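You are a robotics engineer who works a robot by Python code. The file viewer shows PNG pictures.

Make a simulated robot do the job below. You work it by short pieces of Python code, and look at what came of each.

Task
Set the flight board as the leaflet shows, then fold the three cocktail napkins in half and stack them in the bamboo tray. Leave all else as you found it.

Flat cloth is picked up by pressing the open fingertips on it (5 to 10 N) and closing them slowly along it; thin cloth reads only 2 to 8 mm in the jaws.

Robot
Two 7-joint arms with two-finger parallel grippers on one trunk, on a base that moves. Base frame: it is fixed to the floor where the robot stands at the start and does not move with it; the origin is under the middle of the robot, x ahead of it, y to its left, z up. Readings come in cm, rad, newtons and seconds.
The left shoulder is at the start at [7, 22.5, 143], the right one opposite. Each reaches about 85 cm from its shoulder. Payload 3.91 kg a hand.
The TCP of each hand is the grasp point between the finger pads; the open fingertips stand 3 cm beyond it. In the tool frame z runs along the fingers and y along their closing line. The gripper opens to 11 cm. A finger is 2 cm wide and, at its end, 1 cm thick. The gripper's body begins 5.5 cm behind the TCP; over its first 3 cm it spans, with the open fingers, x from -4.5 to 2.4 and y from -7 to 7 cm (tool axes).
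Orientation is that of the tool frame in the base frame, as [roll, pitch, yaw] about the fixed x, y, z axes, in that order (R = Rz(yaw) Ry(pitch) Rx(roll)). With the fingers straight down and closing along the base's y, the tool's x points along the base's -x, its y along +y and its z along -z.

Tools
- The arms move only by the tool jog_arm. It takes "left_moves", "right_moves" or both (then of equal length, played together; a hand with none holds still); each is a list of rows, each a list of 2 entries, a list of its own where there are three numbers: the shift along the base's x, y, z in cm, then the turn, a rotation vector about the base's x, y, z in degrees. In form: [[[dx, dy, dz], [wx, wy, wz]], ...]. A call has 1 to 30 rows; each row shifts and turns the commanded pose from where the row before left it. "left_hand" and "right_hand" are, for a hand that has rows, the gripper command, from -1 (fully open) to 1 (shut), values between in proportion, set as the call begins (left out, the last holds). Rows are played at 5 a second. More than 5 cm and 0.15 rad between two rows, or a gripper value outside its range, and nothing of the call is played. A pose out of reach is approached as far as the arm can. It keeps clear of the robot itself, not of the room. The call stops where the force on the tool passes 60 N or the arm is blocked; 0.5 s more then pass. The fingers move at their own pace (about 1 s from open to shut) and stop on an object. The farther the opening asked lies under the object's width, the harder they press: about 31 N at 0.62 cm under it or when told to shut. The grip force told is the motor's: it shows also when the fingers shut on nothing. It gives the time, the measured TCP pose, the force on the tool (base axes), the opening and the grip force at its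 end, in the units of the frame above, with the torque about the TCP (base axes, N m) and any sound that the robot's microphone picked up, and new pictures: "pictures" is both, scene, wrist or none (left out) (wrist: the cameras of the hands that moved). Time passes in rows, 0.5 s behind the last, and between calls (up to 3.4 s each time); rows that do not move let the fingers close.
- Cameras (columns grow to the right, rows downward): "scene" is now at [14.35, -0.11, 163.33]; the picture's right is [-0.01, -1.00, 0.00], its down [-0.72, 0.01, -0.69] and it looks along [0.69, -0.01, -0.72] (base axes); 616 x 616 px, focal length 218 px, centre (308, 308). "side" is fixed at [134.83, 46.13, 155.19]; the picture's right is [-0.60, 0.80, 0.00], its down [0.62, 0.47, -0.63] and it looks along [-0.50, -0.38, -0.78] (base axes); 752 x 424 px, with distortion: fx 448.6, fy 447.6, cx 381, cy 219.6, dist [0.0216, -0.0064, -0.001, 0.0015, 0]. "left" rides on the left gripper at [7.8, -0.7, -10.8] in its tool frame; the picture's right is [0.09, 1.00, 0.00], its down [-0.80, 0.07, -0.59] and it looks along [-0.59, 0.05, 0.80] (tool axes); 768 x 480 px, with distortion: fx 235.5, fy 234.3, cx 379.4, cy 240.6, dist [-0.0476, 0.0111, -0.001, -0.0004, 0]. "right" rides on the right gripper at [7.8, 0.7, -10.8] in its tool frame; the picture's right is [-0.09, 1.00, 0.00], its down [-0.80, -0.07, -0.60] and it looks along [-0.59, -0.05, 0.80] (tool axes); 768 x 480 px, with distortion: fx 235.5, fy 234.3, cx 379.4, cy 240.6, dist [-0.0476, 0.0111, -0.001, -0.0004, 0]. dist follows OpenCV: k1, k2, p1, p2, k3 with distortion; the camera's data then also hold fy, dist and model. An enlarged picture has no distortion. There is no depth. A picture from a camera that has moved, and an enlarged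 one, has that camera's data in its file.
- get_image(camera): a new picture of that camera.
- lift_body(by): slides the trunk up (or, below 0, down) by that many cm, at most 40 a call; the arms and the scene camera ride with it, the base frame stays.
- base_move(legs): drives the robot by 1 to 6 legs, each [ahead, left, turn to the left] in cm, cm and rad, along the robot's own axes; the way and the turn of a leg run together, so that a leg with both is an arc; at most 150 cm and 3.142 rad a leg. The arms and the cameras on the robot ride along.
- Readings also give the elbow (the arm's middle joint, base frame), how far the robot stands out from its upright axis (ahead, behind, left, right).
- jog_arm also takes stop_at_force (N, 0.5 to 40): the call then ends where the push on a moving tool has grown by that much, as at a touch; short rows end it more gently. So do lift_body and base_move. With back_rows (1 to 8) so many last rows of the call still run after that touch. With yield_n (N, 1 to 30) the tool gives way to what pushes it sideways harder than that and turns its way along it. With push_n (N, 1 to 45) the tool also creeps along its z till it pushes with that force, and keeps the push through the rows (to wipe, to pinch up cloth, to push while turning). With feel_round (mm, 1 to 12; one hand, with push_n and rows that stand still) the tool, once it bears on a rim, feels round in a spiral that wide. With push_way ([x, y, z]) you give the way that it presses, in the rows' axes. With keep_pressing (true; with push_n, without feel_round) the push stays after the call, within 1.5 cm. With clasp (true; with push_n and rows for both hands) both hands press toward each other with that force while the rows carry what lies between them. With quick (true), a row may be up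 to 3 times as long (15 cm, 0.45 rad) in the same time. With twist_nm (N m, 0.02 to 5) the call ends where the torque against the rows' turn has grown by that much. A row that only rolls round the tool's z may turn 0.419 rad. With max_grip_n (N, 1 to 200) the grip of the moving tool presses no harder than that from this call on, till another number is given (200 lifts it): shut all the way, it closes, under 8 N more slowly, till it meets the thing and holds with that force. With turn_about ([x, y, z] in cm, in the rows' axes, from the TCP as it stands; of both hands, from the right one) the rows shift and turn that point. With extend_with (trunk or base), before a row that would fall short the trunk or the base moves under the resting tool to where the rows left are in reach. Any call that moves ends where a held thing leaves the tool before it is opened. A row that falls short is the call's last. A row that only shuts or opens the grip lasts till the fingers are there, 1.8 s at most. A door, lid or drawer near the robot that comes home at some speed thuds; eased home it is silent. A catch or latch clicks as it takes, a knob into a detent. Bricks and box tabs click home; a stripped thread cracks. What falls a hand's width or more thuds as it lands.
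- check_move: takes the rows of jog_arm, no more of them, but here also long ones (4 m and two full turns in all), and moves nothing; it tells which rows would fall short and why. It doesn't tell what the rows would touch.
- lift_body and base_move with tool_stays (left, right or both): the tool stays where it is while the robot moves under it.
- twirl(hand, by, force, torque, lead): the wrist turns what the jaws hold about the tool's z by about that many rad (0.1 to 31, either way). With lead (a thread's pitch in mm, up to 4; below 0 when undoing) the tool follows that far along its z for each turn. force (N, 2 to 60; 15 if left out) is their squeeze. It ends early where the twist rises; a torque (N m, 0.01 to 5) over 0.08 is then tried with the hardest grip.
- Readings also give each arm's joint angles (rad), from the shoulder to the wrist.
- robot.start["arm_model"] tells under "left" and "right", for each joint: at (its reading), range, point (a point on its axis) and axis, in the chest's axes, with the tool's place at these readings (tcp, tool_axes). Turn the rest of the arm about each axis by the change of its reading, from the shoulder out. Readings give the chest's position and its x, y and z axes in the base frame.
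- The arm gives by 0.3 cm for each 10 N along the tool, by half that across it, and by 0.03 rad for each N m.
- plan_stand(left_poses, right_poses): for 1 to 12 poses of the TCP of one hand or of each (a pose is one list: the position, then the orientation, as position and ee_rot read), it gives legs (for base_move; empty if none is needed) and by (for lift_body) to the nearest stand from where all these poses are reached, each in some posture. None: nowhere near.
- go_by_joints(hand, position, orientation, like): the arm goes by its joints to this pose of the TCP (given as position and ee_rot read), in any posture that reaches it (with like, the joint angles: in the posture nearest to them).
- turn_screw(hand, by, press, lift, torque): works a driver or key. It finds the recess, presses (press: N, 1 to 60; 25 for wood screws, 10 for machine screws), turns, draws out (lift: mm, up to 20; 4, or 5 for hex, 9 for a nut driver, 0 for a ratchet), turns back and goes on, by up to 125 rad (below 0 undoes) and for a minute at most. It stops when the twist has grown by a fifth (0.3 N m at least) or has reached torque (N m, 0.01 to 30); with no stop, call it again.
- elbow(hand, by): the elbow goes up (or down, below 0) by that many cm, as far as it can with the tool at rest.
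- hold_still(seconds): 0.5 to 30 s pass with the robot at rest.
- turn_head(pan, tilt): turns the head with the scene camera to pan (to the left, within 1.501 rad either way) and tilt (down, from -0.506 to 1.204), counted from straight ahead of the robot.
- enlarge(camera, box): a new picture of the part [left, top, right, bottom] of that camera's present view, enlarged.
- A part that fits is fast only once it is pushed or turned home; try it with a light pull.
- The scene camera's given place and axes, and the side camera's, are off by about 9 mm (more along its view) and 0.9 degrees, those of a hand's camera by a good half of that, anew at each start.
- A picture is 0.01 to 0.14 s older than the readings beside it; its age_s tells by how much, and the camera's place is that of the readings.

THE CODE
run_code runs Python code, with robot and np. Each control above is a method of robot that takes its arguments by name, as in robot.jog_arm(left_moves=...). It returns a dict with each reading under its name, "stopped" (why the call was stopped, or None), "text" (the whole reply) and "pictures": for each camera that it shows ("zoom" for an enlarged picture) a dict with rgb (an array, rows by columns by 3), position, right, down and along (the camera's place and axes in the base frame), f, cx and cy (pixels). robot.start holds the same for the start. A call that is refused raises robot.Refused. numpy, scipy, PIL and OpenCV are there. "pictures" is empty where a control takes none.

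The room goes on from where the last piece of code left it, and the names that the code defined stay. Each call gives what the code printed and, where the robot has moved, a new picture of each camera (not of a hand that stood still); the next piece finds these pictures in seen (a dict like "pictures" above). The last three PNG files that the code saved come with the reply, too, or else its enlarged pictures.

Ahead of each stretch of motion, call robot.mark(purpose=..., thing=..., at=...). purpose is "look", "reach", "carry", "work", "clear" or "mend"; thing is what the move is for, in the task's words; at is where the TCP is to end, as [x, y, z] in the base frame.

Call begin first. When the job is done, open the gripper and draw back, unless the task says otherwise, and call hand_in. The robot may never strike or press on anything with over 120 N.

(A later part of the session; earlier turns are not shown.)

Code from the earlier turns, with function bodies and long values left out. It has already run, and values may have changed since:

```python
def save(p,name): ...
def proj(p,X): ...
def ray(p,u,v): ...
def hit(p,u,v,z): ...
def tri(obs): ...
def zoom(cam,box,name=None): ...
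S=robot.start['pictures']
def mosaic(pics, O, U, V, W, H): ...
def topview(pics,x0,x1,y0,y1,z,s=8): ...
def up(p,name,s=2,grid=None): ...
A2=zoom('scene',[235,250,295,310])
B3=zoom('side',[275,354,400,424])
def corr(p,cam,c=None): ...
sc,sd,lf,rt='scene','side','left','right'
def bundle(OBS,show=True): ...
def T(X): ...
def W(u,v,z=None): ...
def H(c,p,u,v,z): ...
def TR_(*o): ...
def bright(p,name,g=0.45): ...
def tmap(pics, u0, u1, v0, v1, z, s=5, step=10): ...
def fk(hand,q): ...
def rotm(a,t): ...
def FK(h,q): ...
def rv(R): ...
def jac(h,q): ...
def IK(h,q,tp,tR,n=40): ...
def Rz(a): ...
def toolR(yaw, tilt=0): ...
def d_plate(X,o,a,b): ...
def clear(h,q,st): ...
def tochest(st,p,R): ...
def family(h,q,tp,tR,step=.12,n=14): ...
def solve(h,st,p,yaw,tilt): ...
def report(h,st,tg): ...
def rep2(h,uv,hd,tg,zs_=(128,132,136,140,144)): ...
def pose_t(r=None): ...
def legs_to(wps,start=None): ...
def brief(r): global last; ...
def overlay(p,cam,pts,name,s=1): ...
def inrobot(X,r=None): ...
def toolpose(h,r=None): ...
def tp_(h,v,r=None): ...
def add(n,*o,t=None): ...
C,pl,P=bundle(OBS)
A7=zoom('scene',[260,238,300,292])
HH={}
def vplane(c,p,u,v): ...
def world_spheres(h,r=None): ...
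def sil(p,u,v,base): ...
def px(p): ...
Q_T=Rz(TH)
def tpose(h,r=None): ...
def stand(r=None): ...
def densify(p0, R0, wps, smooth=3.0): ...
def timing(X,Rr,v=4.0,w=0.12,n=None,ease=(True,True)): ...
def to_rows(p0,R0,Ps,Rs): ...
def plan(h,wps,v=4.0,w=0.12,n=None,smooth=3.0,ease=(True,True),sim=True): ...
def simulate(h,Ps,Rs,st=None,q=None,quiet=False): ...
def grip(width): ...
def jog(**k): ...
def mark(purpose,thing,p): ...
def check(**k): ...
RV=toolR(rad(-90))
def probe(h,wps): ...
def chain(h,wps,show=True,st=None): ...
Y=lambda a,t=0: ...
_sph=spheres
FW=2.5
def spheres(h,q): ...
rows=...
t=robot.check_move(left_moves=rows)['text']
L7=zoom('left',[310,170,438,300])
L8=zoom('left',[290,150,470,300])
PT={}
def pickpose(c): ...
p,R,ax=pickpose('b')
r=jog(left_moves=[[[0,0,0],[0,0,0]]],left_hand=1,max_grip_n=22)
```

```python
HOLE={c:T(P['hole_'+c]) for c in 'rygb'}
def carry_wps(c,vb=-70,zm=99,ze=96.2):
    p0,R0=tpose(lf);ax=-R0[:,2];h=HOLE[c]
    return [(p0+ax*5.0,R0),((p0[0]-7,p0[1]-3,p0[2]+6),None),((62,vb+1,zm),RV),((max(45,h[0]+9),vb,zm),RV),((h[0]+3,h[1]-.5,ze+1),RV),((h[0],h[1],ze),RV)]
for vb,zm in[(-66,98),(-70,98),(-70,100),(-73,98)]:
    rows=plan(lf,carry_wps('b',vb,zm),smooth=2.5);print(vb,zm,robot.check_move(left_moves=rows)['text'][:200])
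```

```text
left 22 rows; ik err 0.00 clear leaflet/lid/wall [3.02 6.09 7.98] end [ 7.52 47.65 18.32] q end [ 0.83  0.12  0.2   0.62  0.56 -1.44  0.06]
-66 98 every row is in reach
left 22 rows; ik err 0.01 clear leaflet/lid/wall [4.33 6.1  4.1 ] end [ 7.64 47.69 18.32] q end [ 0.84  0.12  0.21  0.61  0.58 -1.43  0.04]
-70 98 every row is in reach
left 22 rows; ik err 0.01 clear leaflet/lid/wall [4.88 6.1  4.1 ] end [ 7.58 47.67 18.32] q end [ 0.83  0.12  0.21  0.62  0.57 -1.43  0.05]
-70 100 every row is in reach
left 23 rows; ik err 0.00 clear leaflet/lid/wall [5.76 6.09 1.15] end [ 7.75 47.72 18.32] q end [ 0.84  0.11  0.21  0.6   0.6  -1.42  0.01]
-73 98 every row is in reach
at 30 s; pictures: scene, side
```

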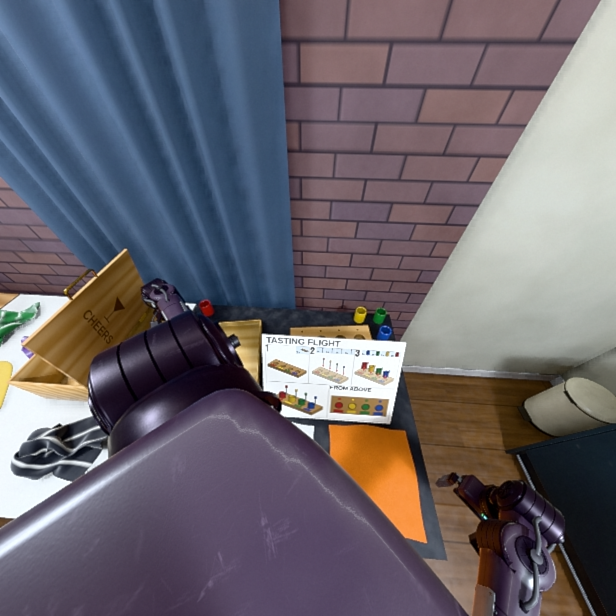

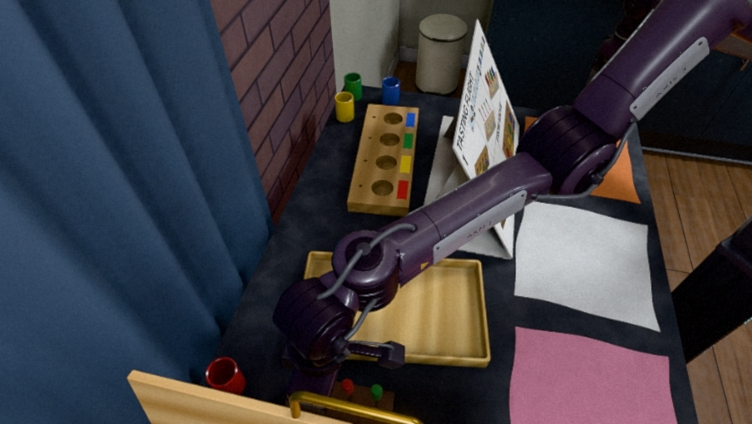

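```python
def path_rows(h,segs,sim=True):
    # segs: list of (wps, kwargs); joined into one list of rows
    p0,R0=tpose(h);p,R=p0,R0;PP=[];RR=[]
    for wps,k in segs:
        k=dict(k);X,Rr=densify(p,R,wps,k.pop('smooth',3));Ps,Rs=timing(X,Rr,**k);PP+=list(Ps);RR+=list(Rs);p,R=Ps[-1],Rs[-1]
    if sim: simulate(h,PP,RR)
    return to_rows(p0,R0,PP,RR)
def carry_rows(c,vb=-69,zm=99,ze=96.3,off=(0,0)):
    p0,R0=tpose(lf);ax=-R0[:,2];h=HOLE[c]+np.r_[off,0]
    return path_rows(lf,[([(p0+ax*4.6,R0)],dict(v=1.7,ease=(True,False))),
      ([(p0+ax*6-[1,0,0],None),((p0[0]-7,p0[1]-2,zm),None),((62,vb+2,zm),RV),((max(45,h[0]+8),vb,zm),RV),((h[0]+2.5,h[1]-.5,ze+1.2),RV),((h[0],h[1],ze),RV)],dict(smooth=4))])
rows=carry_rows('b');t=robot.check_move(left_moves=rows)['text'];print(t)
mark('carry','blue pick',(HOLE['b'][0],HOLE['b'][1],92.3))
if t.startswith('every'): r=jog(left_moves=rows)
def look_tip(c):
    global ZL,ZS
    X=P['hole_'+c];u,v=proj(corr(seen_l(),lf),X)[0];ZL=zoom('left',[int(u-64),int(v-25),int(u+64),int(v+55)])
    u,v=proj(corr(S['side'],sd),X)[0];ZS=zoom('side',[int(u-62),int(v-55),int(u+63),int(v+15)])
    bright(ZL,'z1.png',.8);bright(ZS,'z2.png',.8)
def seen_l(): return robot.get_image(camera='left')['pictures']['left']
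look_tip('b')
```

```text
left 25 rows; ik err 0.01 clear leaflet/lid/wall [4.   5.78 5.22] end [ 7.57 47.65 18.32] q end [ 0.83  0.12  0.2   0.62  0.56 -1.44  0.06]
every row is in reach
t 35.6 stopped None | base [38.4  4.3] -138.0 chest z 139.99
  left [ 17.37 -65.77  96.32] rot [-3.14  0.    1.99] F [-1.1, 0.0, -0.4] w 1.47 g 17.7 q [ 0.92  0.08  0.3   0.51  0.88 -1.33 -0.28] elb [ 32.12 -35.86 123.5 ]
  right [ -3.11 -10.07  89.35] rot [ 3.14 -0.    1.15] F [-0.4, -0.2, 0.1] w 11.01 g 0.1 q [-0.13  0.03 -0.2   1.72  0.18 -1.58  0.02] elb [ 19.65  18.27 110.  ]
  + left joints allow a turn about the tool's z of [4.538, -3.491]
at 36 s; pictures: scene, left, side, z1.png, z2.png
```

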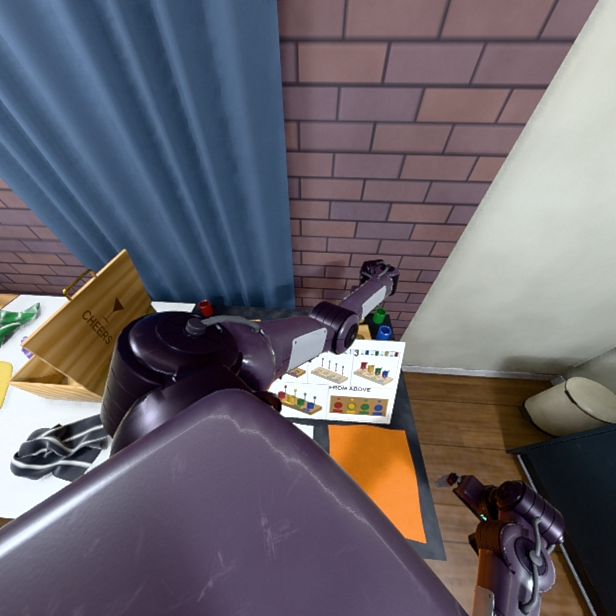

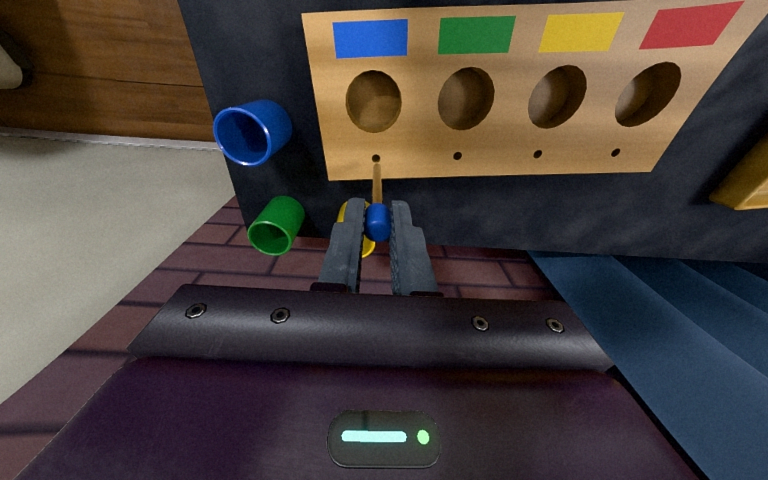

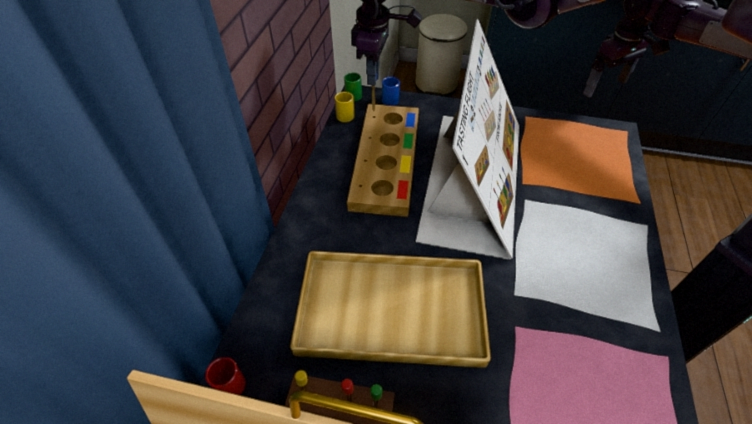

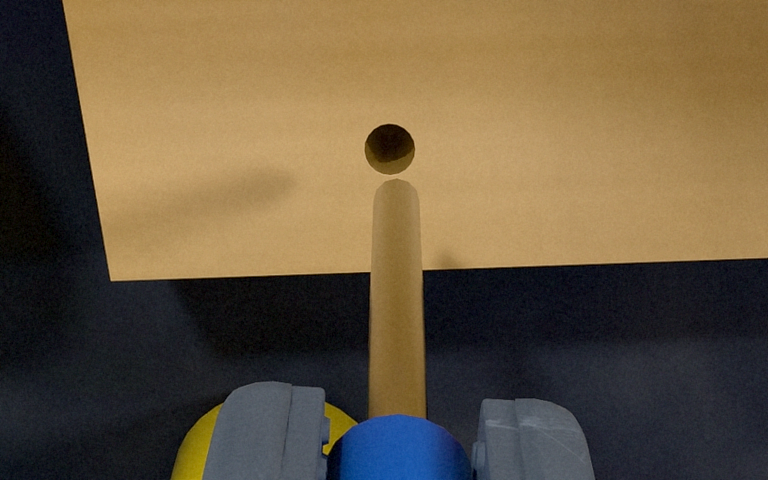

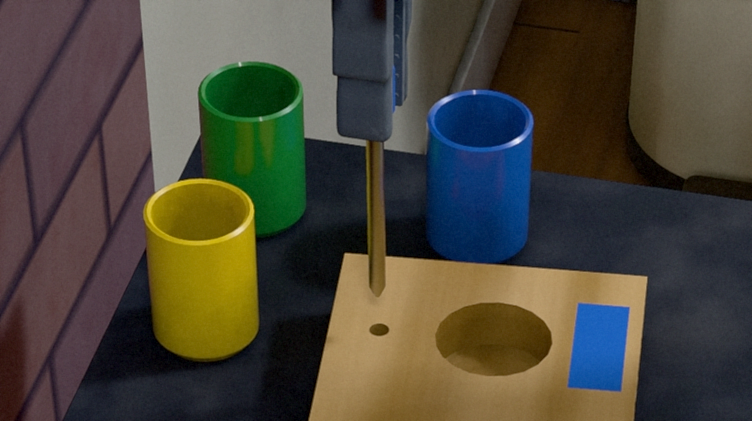

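```python
def tip_off(tl,ts,hl,hs):
    Xt,e1=TR_((lf,ZL,*tl),(sd,ZS,*ts));Xh,e2=TR_((lf,ZL,*hl),(sd,ZS,*hs));t,R=toolpose(lf)
    print('tip',T(Xt),e1,'hole',T(Xh),e2,'tip in tool',R.T@(Xt-t));d=Q_T.T@(Xh-Xt);print('hole-tip',d);return d
d=tip_off((397,183),(377.5,295),(389.5,149),(379.5,329.5))
```

```text
tip [ 17.41 -65.63  84.64] [0.07, 0.07] hole [ 17.28 -65.63  82.82] [0.02, 0.02] tip in tool [ 0.14  0.05 11.68]
hole-tip [-0.13  0.   -1.82]
at 36 s; pictures: none, as the robot has not moved
```

```python
def rowsT(L): return [[np.round(Q_T@np.array(d,float),3).tolist(),[0,0,0]] for d in L]
def insert(d,depth=2.5):
    h=-d[2];L=[(d[0]*.7,d[1]*.7,-.3),(d[0]*.3,d[1]*.3,-.5)];rest=h+depth-.8;n=int(np.ceil(rest/.45));L+=[(0,0,-rest/n)]*n
    return jog(left_moves=rowsT(L),stop_at_force=6)
r=insert(d);look_tip('b')
```

```text
t 38.4 stopped stopped in row 10 (left hand): the force on the tool changed by as much as was asked; the commanded pose now lies on the row's line, as far along as the tool got | base [38.4  4.3] -138.0 chest z 139.99
  left [ 17.21 -65.84  92.28] rot [-3.14 -0.    1.99] F [-0.5, -0.7, 1.2] w 1.47 g 17.2 q [ 0.96  0.11  0.37  0.32  0.67 -1.19 -0.1 ] elb [ 32.39 -36.96 124.5 ]
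  right [ -3.12 -10.07  89.35] rot [ 3.14 -0.    1.15] F [-1.0, 0.5, 0.5] w 11.01 g 0.0 q [-0.13  0.03 -0.2   1.72  0.18 -1.58  0.02] elb [ 19.65  18.27 110.  ]
  + left joints allow a turn about the tool's z of [4.189, -3.142]
  + stopped in row 10 (left hand) the force on the tool changed by as much as was asked; the commanded pose now lies on the row's line, as far along as the tool got
at 38 s; pictures: scene, left, side, z1.png, z2.png
```

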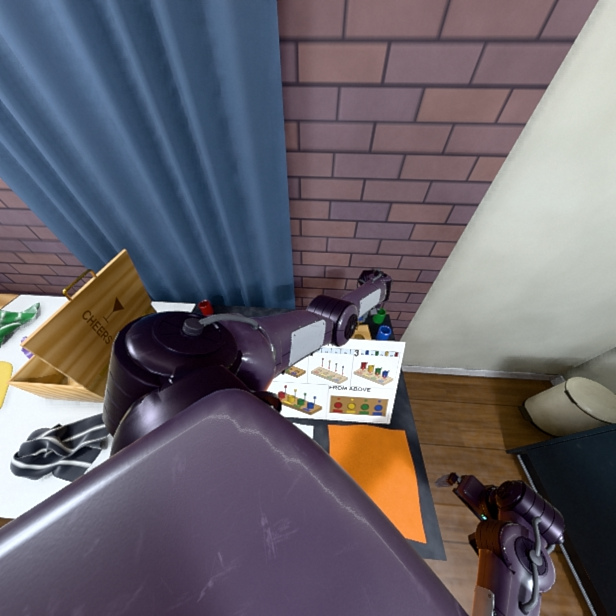

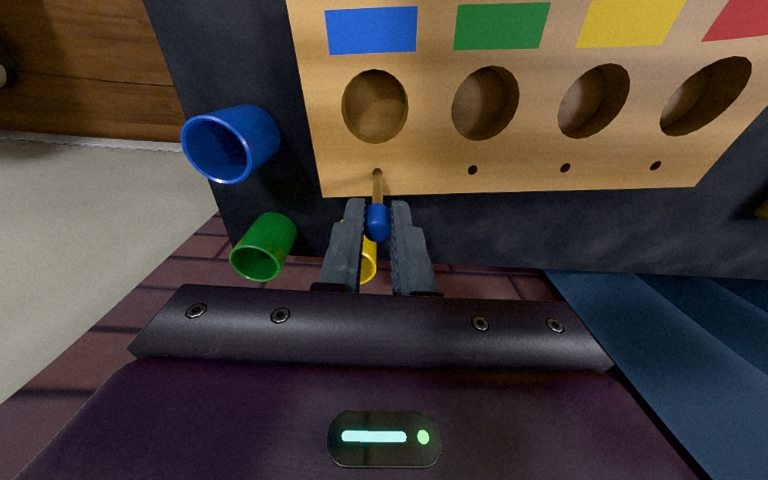

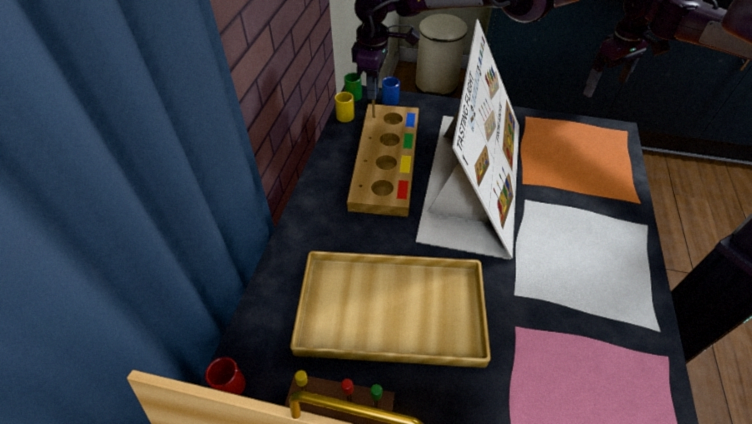

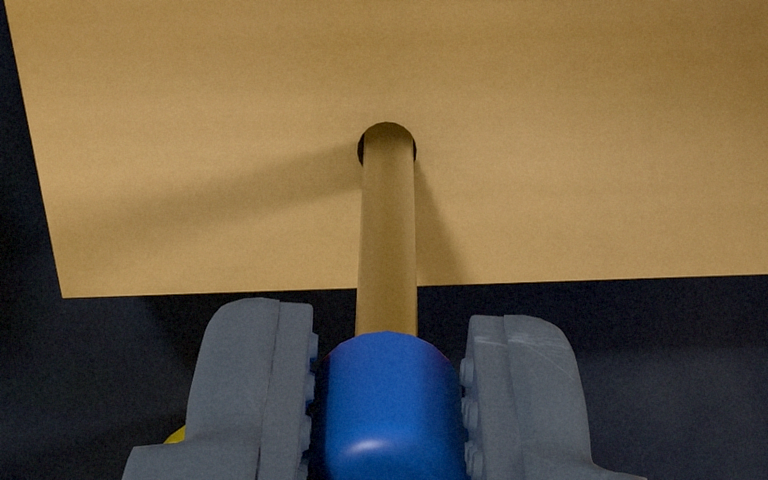

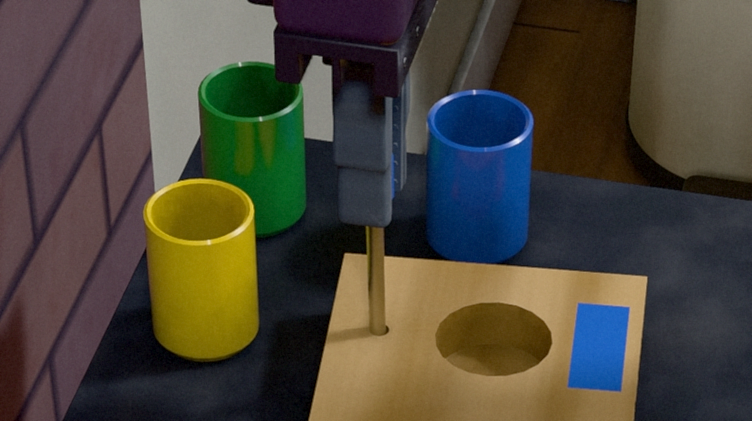

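```python
ZERO=[[[0,0,0],[0,0,0]]]
def fetch_rows(c,vb=-69,zm=99):
    p0,R0=tpose(lf);p,R,ax=pickpose(c)
    return path_rows(lf,[([(p0+[0,0,4.5],RV),((p0[0]+4,p0[1]-1,zm-.7),None),((max(45,p0[0]+9),vb,zm),RV),((62,vb+2,zm),RV),((p[0]-6,p[1]-2.5,zm-.5),None),(p+ax*4.5,R),(p+ax*2.6,R)],dict(smooth=2.5,ease=(True,True))),([(p,R)],dict(v=1.3,ease=(False,True)))]),p
rows,p=fetch_rows('g');t=robot.check_move(left_moves=rows)['text'];print(t)
if t.startswith('every'):
    mark('clear','blue pick',tpose(lf)[0]+[0,0,4.5])
    r=robot.jog_arm(left_moves=ZERO,left_hand=grip(3.6));last=r;print(r['left_width'])
    rows,p=fetch_rows('g');mark('reach','green pick',p)
    r=jog(left_moves=rows)
    print(p);L9=zoom('left',[315,160,443,290],'z1.png');ZS=zoom('side',[310,50,435,130],'z2.png')
```

```text
left 27 rows; ik err 0.01 clear leaflet/lid/wall [4.92 6.53 4.77] end [12.53  7.22 23.59] q end [ 0.03  0.49  1.64  1.06  0.86 -1.5  -1.66]
every row is in reach
3.58
left 27 rows; ik err 0.01 clear leaflet/lid/wall [4.91 6.53 4.77] end [12.54  7.22 23.6 ] q end [ 0.03  0.49  1.64  1.06  0.86 -1.5  -1.65]
t 46.4 stopped None | base [38.4  4.3] -138.0 chest z 140.02
  left [ 86.15 -49.19  92.25] rot [-3.14  0.02  1.99] F [0.3, -0.1, -0.1] w 3.58 g 0.2 q [ 0.03  0.48  1.64  1.08  0.84 -1.52 -1.64] elb [ 58.5  -28.82 114.3 ]
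  right [ -3.08 -10.09  89.36] rot [-3.14 -0.    1.15] F [0.0, -0.1, 0.6] w 11.01 g 0.0 q [-0.12  0.02 -0.19  1.71  0.18 -1.58  0.01] elb [ 19.53  17.99 110.  ]
  + left joints allow a turn about the tool's z of [4.189, -5.934]
[ 86.17 -49.26  92.24]
at 46 s; pictures: scene, left, side, z1.png, z2.png
```

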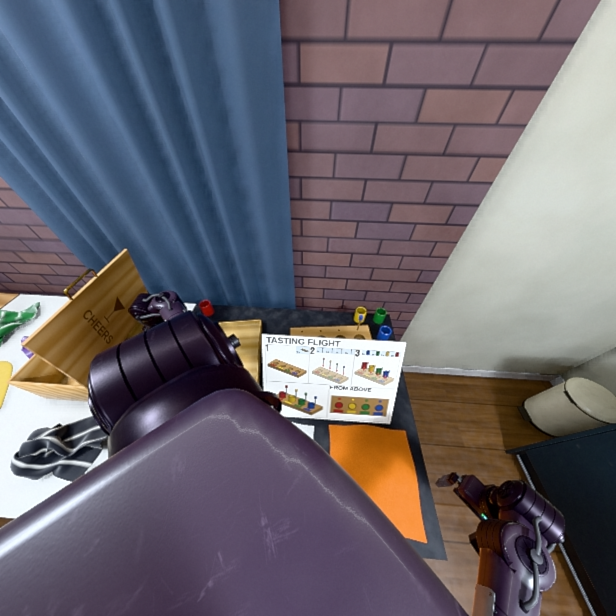

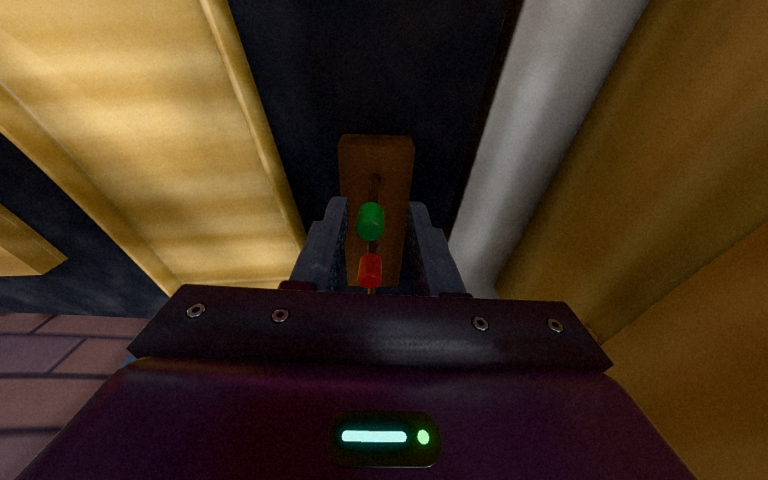

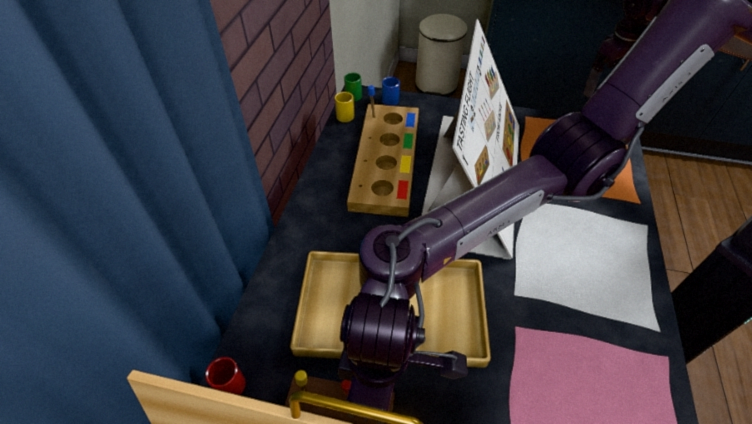

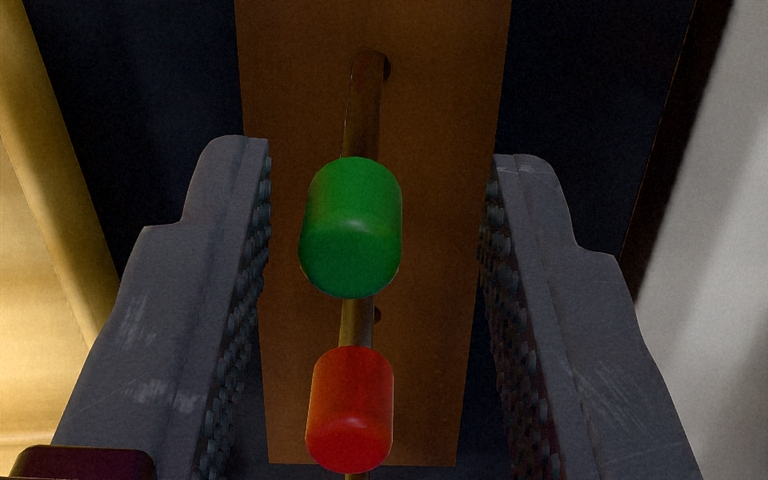

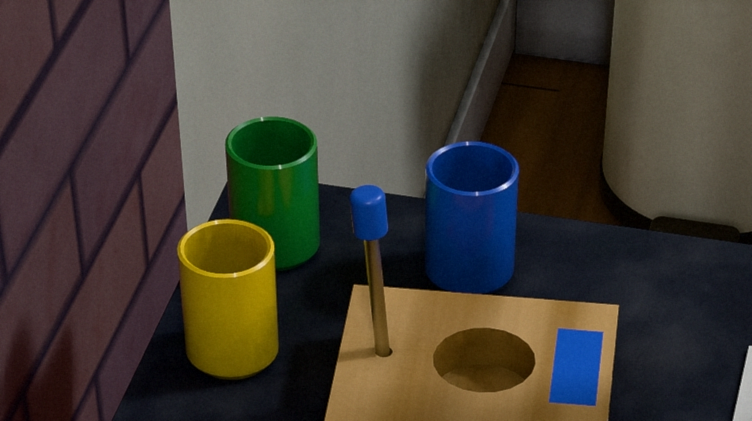

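```python
r=robot.jog_arm(left_moves=ZERO,left_hand=1);last=r;print(r['left_width'],r['left_grip_force'])
rows=carry_rows('g',off=(-.05,0));t=robot.check_move(left_moves=rows)['text'];print(t)
h=HOLE['g'];simulate(lf,[np.array([h[0],h[1],z]) for z in(96,94,92.2)],[RV]*3,q=np.array([0.92,0.08,0.3,0.51,0.88,-1.33,-0.28]))
mark('carry','green pick',(h[0],h[1],92.3))
if t.startswith('every') and 1.2<r['left_width']<1.8:
    r=jog(left_moves=rows);look_tip('g')
```

```text
1.47 18.6
left 24 rows; ik err 0.00 clear leaflet/lid/wall [4.96 6.1  4.89] end [ 6.26 47.2  19.15] q end [ 0.72  0.13  0.27  0.8   1.13 -1.48 -0.58]
every row is in reach
left 3 rows; ik err 0.00 clear leaflet/lid/wall [ 4.64 47.15 19.17] end [ 4.64 47.32 19.17] q end [ 0.73  0.1   0.41  0.71  0.95 -1.32 -0.47]
t 54.0 stopped None | base [38.4  4.3] -138.0 chest z 140.06
  left [ 25.2  -64.87  96.31] rot [ 3.14 -0.01  1.99] F [-1.1, -1.3, -0.7] w 1.47 g 17.7 q [ 0.71  0.14  0.25  0.82  1.15 -1.5  -0.6 ] elb [ 36.31 -34.33 118.9 ]
  right [ -3.1  -10.08  89.36] rot [ 3.14 -0.    1.15] F [-1.0, 0.3, -0.6] w 11.01 g 0.1 q [-0.13  0.03 -0.2   1.72  0.18 -1.58  0.02] elb [ 19.61  18.17 110.1 ]
  + left joints allow a turn about the tool's z of [4.887, -5.061]
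at 54 s; pictures: scene, left, side, z1.png, z2.png
```

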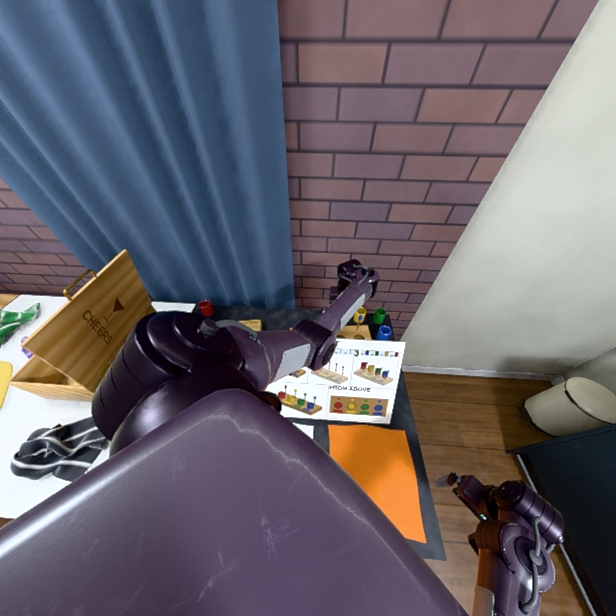

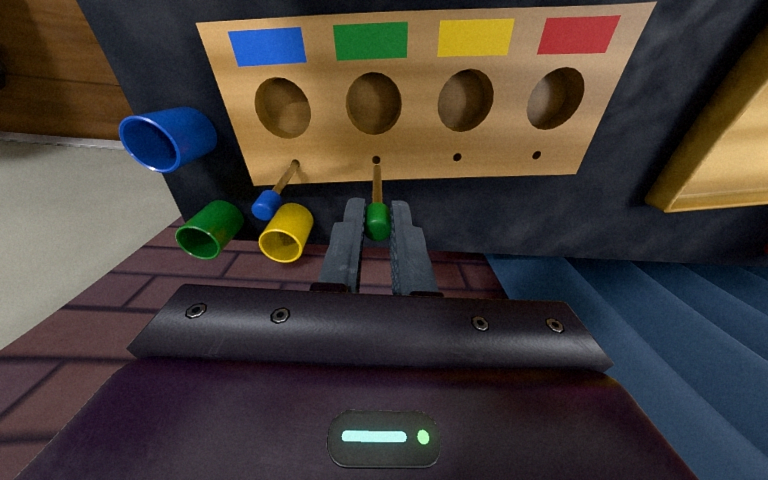

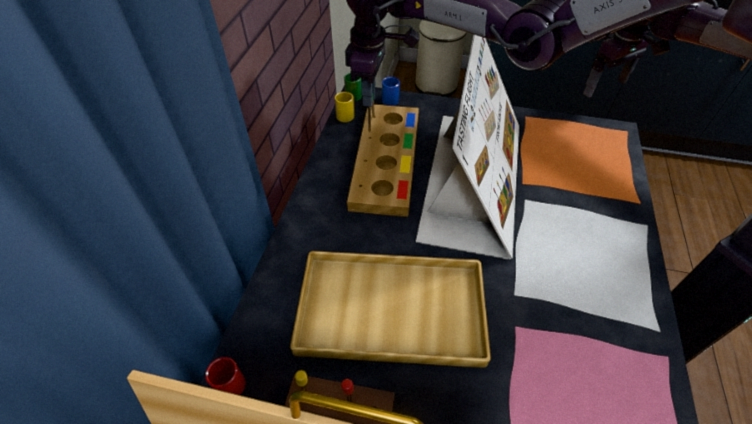

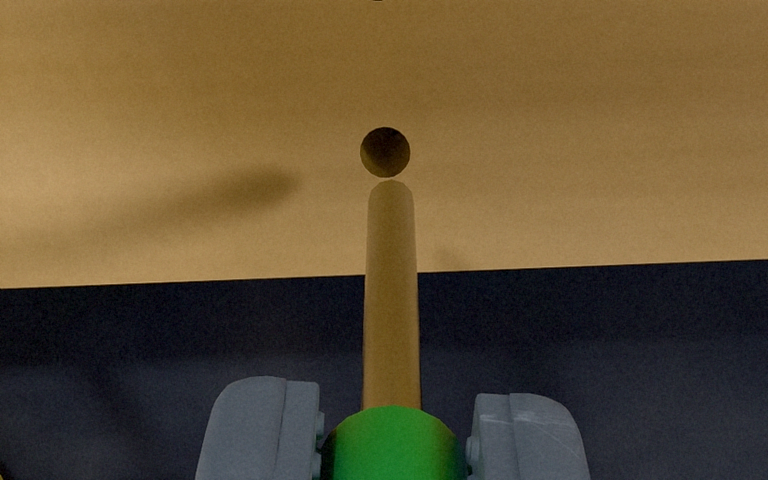

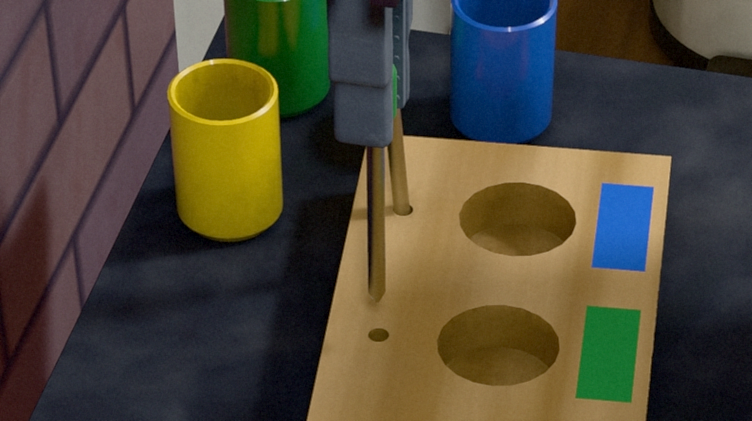

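```python
d=tip_off((391,184),(377,301),(385,152),(378.5,335))
if np.hypot(*d[:2])<.4:
    r=insert(d,2.4);look_tip('g')
```

```text
tip [ 25.31 -64.78  84.59] [0.06, 0.06] hole [ 25.22 -64.8   82.81] [0.02, 0.02] tip in tool [ 0.03  0.04 11.72]
hole-tip [-0.09 -0.02 -1.78]
t 56.3 stopped None | base [38.4  4.3] -138.0 chest z 140.06
  left [ 25.09 -64.91  92.28] rot [ 3.14 -0.01  1.99] F [-0.3, -1.0, 2.2] w 1.47 g 18.3 q [ 0.73  0.1   0.4   0.72  0.98 -1.33 -0.5 ] elb [ 35.35 -33.79 119.1 ]
  right [ -3.11 -10.07  89.36] rot [ 3.14 -0.    1.16] F [-1.1, 0.3, -0.6] w 11.01 g 0.1 q [-0.13  0.03 -0.2   1.72  0.18 -1.58  0.02] elb [ 19.61  18.17 110.1 ]
  + left joints allow a turn about the tool's z of [4.887, -4.887]
at 56 s; pictures: scene, left, side, z1.png, z2.png
```

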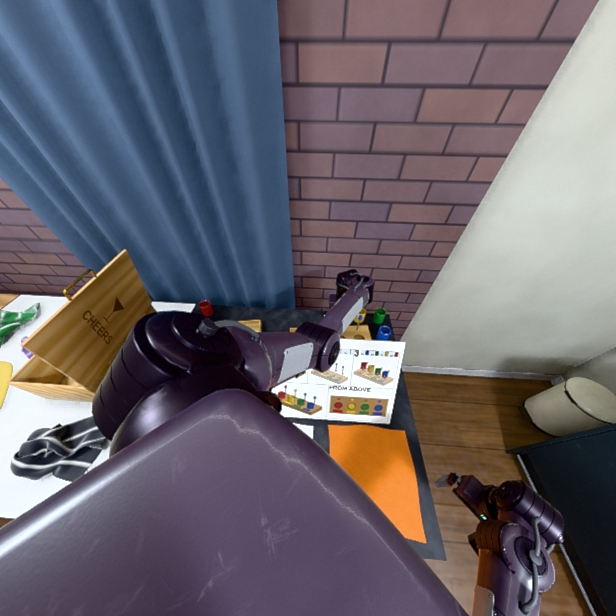

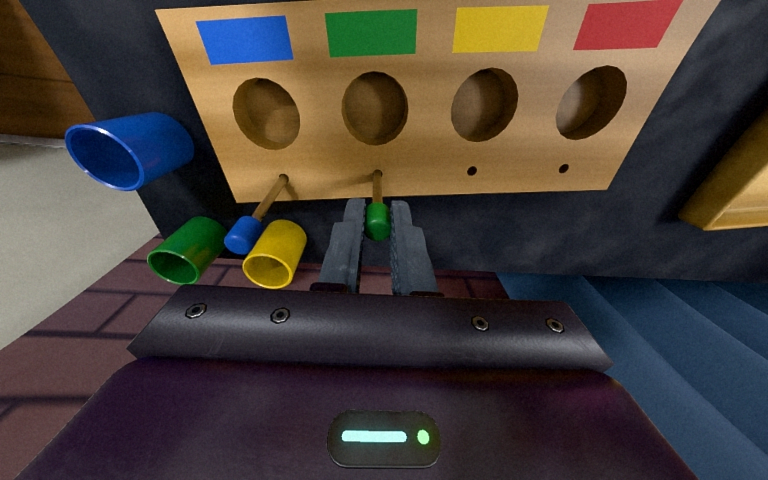

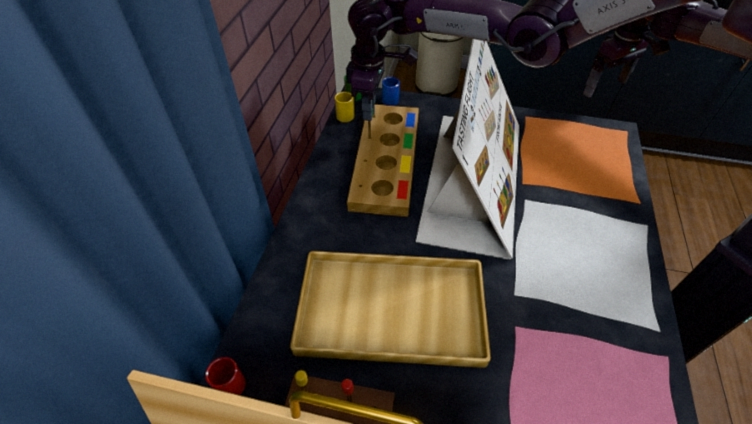

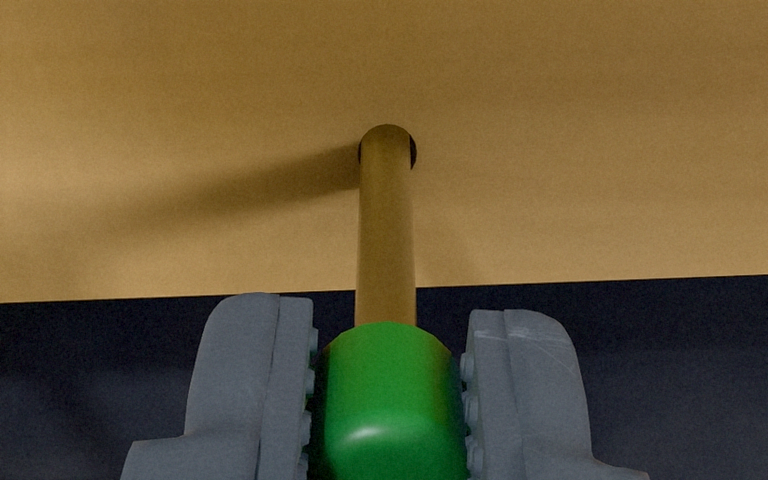

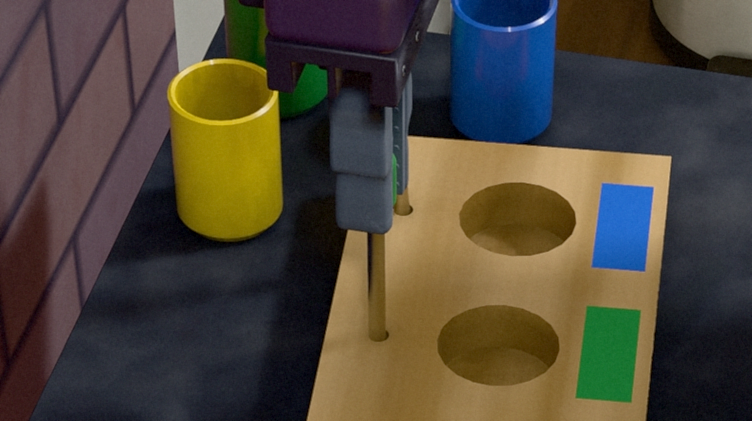

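```python
rows,p=fetch_rows('y');t=robot.check_move(left_moves=rows)['text'];print(t)
if t.startswith('every'):
    mark('clear','green pick',tpose(lf)[0]+[0,0,4.5])
    r=robot.jog_arm(left_moves=ZERO,left_hand=grip(3.6));last=r;print(r['left_width'])
    rows,p=fetch_rows('y');mark('reach','yellow pick',p)
    r=jog(left_moves=rows)
    print(p);L9=zoom('left',[315,160,443,290],'z1.png');ZS=zoom('side',[310,70,435,150],'z2.png')
```

```text
left 24 rows; ik err 0.00 clear leaflet/lid/wall [5.03 6.07 4.86] end [14.65  6.76 14.03] q end [ 0.16  0.84  1.61  0.51  0.59 -1.26 -1.33]
every row is in reach
3.58
left 24 rows; ik err 0.00 clear leaflet/lid/wall [5.02 6.07 4.87] end [14.63  6.76 14.03] q end [ 0.16  0.84  1.61  0.51  0.59 -1.26 -1.33]
t 62.6 stopped None | base [38.4  4.3] -138.0 chest z 139.96
  left [ 86.75 -60.14  92.27] rot [-3.14  0.04  2.  ] F [-0.1, -1.1, 1.5] w 3.58 g 0.1 q [ 0.16  0.82  1.6   0.54  0.58 -1.29 -1.32] elb [ 61.99 -36.19 121.3 ]
  right [ -3.07 -10.09  89.37] rot [-3.14 -0.    1.15] F [-0.1, 0.1, -0.1] w 11.01 g 0.1 q [-0.13  0.02 -0.19  1.71  0.18 -1.58  0.01] elb [ 19.57  18.08 110.  ]
  + left joints allow a turn about the tool's z of [3.142, -4.538]
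[ 86.65 -60.01  92.2 ]
at 63 s; pictures: scene, left, side, z1.png, z2.png
```

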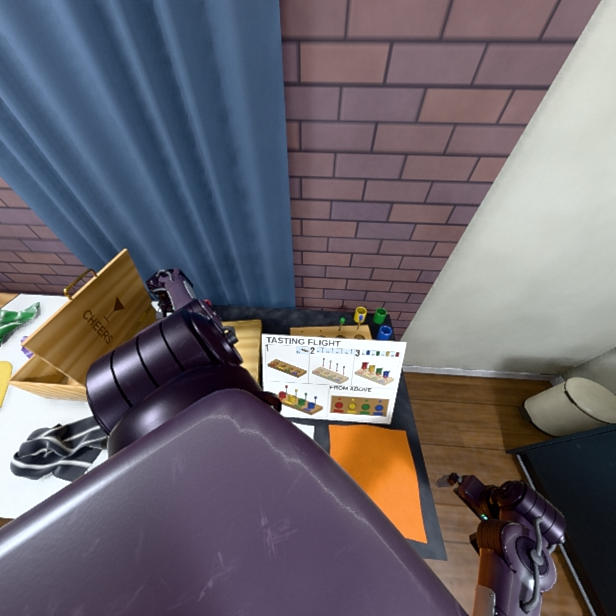

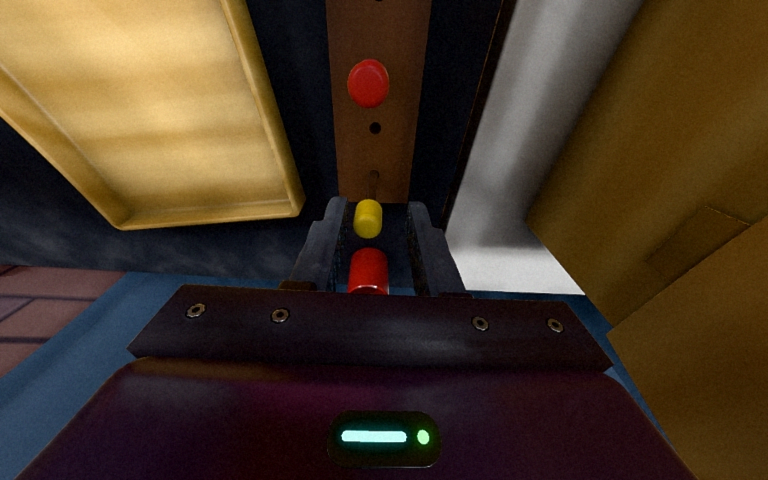

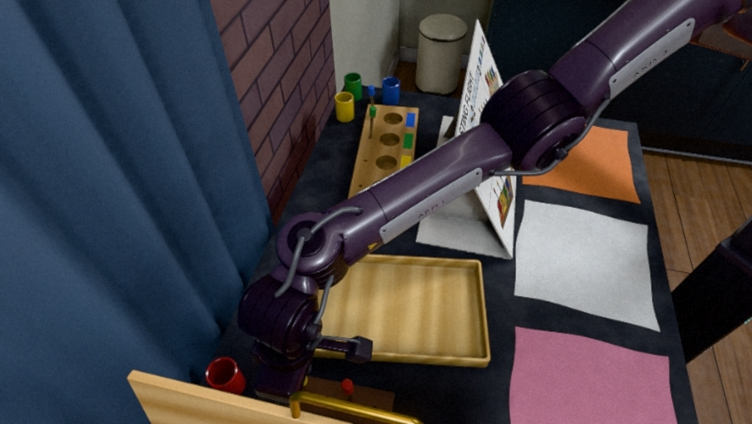

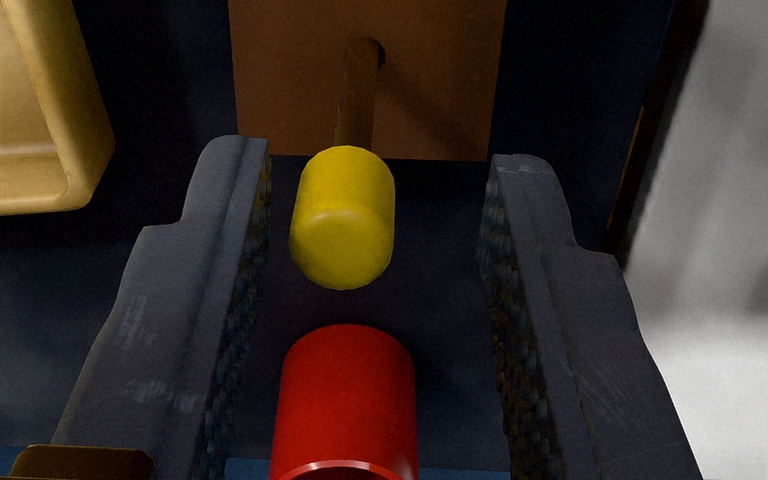

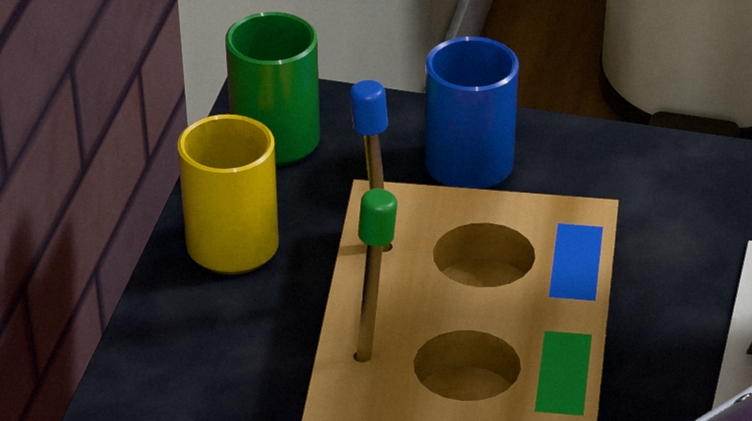

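```python
r=robot.jog_arm(left_moves=ZERO,left_hand=1);last=r;print(r['left_width'],r['left_grip_force'])
h=HOLE['y'];mark('carry','yellow pick',(h[0],h[1],92.3))
r=robot.lift_body(by=4.2);brief(r)
vb,zm,ze=-67,98.5,96.3;p0,R0=tpose(lf)
rows=plan(lf,[((p0[0]-6,p0[1]-1.2,zm),None),((62,vb+1,zm),RV),((45,vb,zm),RV),((h[0]+2.5,h[1]-.5,ze+1.2),RV),((h[0]-.05,h[1],ze),RV)],smooth=4)
t=robot.check_move(left_moves=rows)['text'];print(t)
if t.startswith('every') and 1.2<r['left_width']<1.8:
    r=jog(left_moves=rows);look_tip('y')
    simulate(lf,[np.array([h[0],h[1],z]) for z in(96,94,92.2)],[RV]*3)
```

```text
1.47 18.2
t 66.2 stopped None | base [38.4  4.3] -138.0 chest z 144.17
  left [ 86.66 -60.1   96.31] rot [-3.14  0.04  2.  ] F [-0.9, -0.9, -0.2] w 1.47 g 18.5 q [ 0.17  0.83  1.61  0.53  0.61 -1.28 -1.35] elb [ 61.91 -36.37 125.6 ]
  right [ -3.1  -10.11  93.52] rot [ 3.14 -0.    1.15] F [-1.1, 1.4, 0.3] w 11.01 g 0.0 q [-0.13  0.02 -0.19  1.71  0.18 -1.58  0.01] elb [ 19.62  17.95 114.2 ]
left 17 rows; ik err 0.01 clear leaflet/lid/wall [7.54 6.71 6.67] end [ 7.54 47.99 19.65] q end [ 0.64  0.11  0.55  0.88  1.25 -1.32 -0.91]
every row is in reach
t 70.5 stopped None | base [38.4  4.3] -138.0 chest z 144.14
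  left [ 33.07 -63.98  96.47] rot [3.14 0.   2.  ] F [1.1, 0.5, -0.2] w 1.47 g 18.5 q [ 0.57  0.14  0.46  0.95  1.19 -1.42 -0.8 ] elb [ 38.86 -32.3  120.2 ]
  right [ -3.07 -10.09  93.57] rot [ 3.14 -0.    1.15] F [-1.3, 0.4, 0.7] w 11.01 g 0.1 q [-0.13  0.03 -0.2   1.72  0.18 -1.58  0.02] elb [ 19.61  18.17 114.2 ]
  + left joints allow a turn about the tool's z of [4.887, -5.236]
left 3 rows; ik err 0.00 clear leaflet/lid/wall [ 5.58 48.01 19.77] end [ 5.58 48.2  19.86] q end [ 0.61  0.1   0.63  0.82  0.98 -1.24 -0.7 ]
at 71 s; pictures: scene, right, left, side, z1.png, z2.png
```

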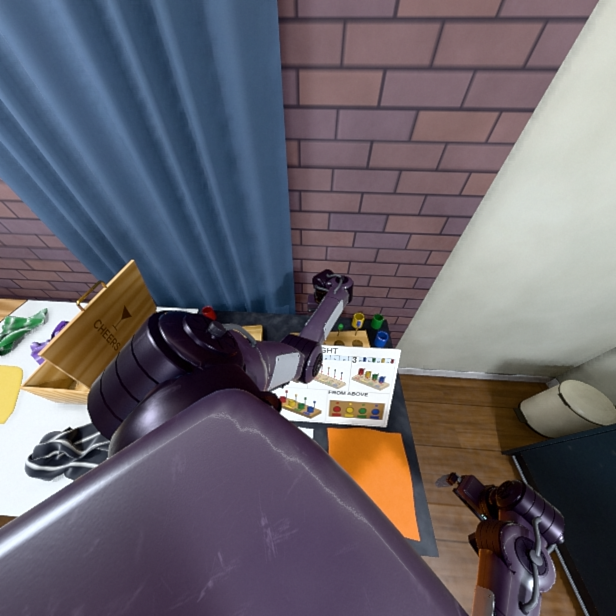

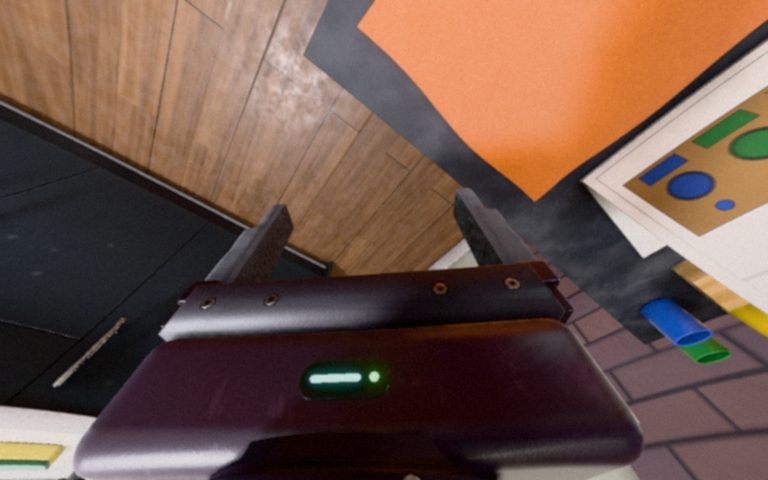

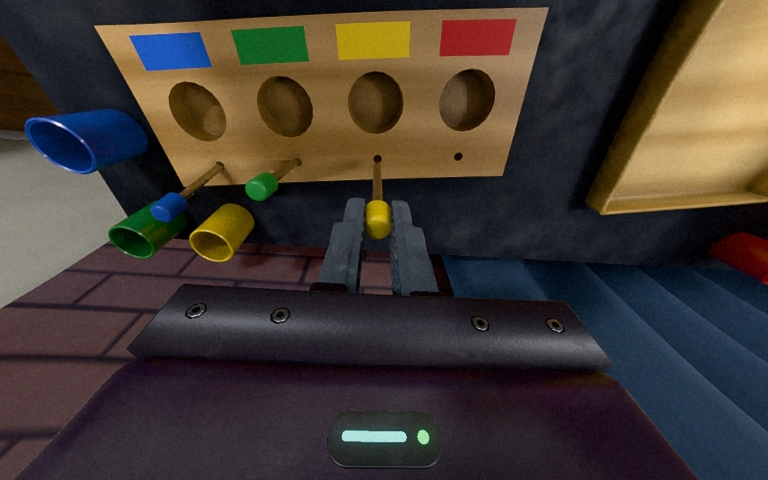

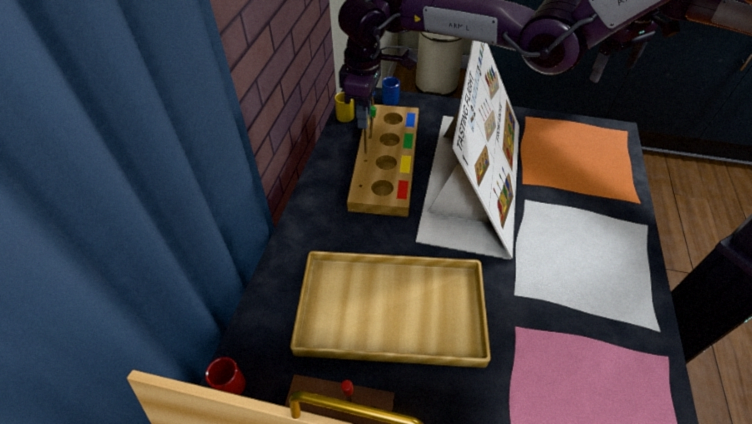

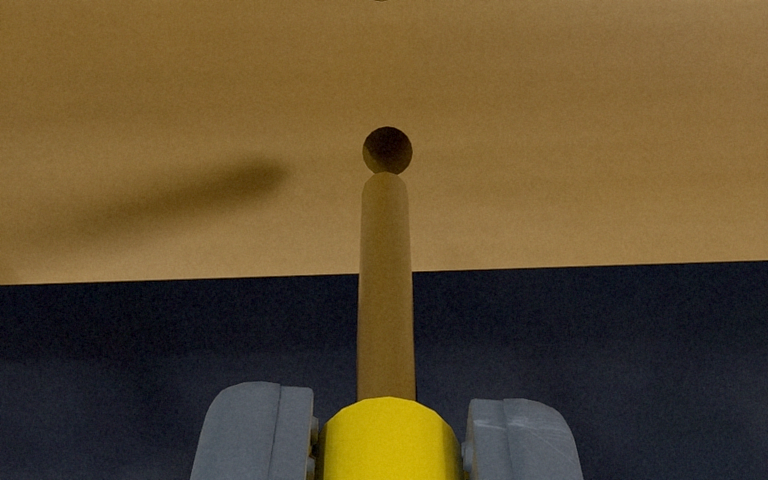

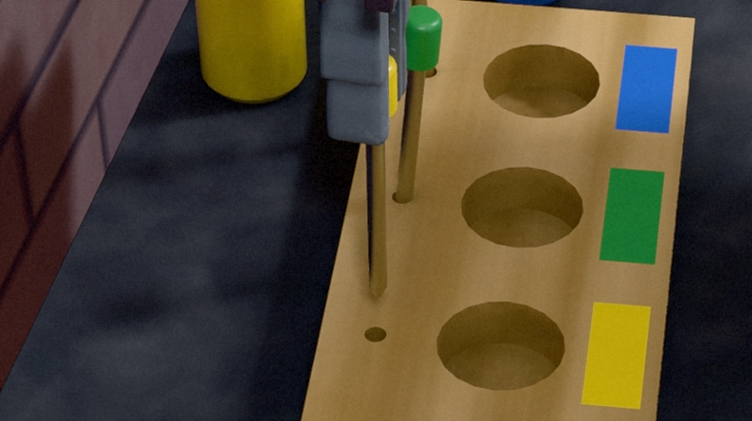

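```python
d=tip_off((385,175),(378.5,297),(387.5,151),(375.5,334))
if np.hypot(*d[:2])<.4:
    r=insert(d,2.4);look_tip('y')
```

```text
tip [ 33.14 -63.76  84.69] [0.07, 0.07] hole [ 33.19 -63.93  82.84] [0.03, 0.03] tip in tool [ 0.24  0.05 11.78]
hole-tip [ 0.06 -0.17 -1.85]
t 72.8 stopped None | base [38.4  4.3] -138.0 chest z 144.15
  left [ 33.12 -64.11  92.29] rot [3.14 0.   2.  ] F [-0.2, -1.2, 2.1] w 1.47 g 17.9 q [ 0.6   0.1   0.62  0.84  0.99 -1.25 -0.7 ] elb [ 37.78 -32.03 120.6 ]
  right [ -3.06 -10.1   93.58] rot [ 3.14 -0.    1.15] F [-1.3, 0.4, 0.9] w 11.01 g 0.1 q [-0.13  0.03 -0.2   1.72  0.18 -1.58  0.02] elb [ 19.61  18.17 114.2 ]
  + left joints allow a turn about the tool's z of [5.934, -5.061]
at 73 s; pictures: scene, left, side, z1.png, z2.png
```

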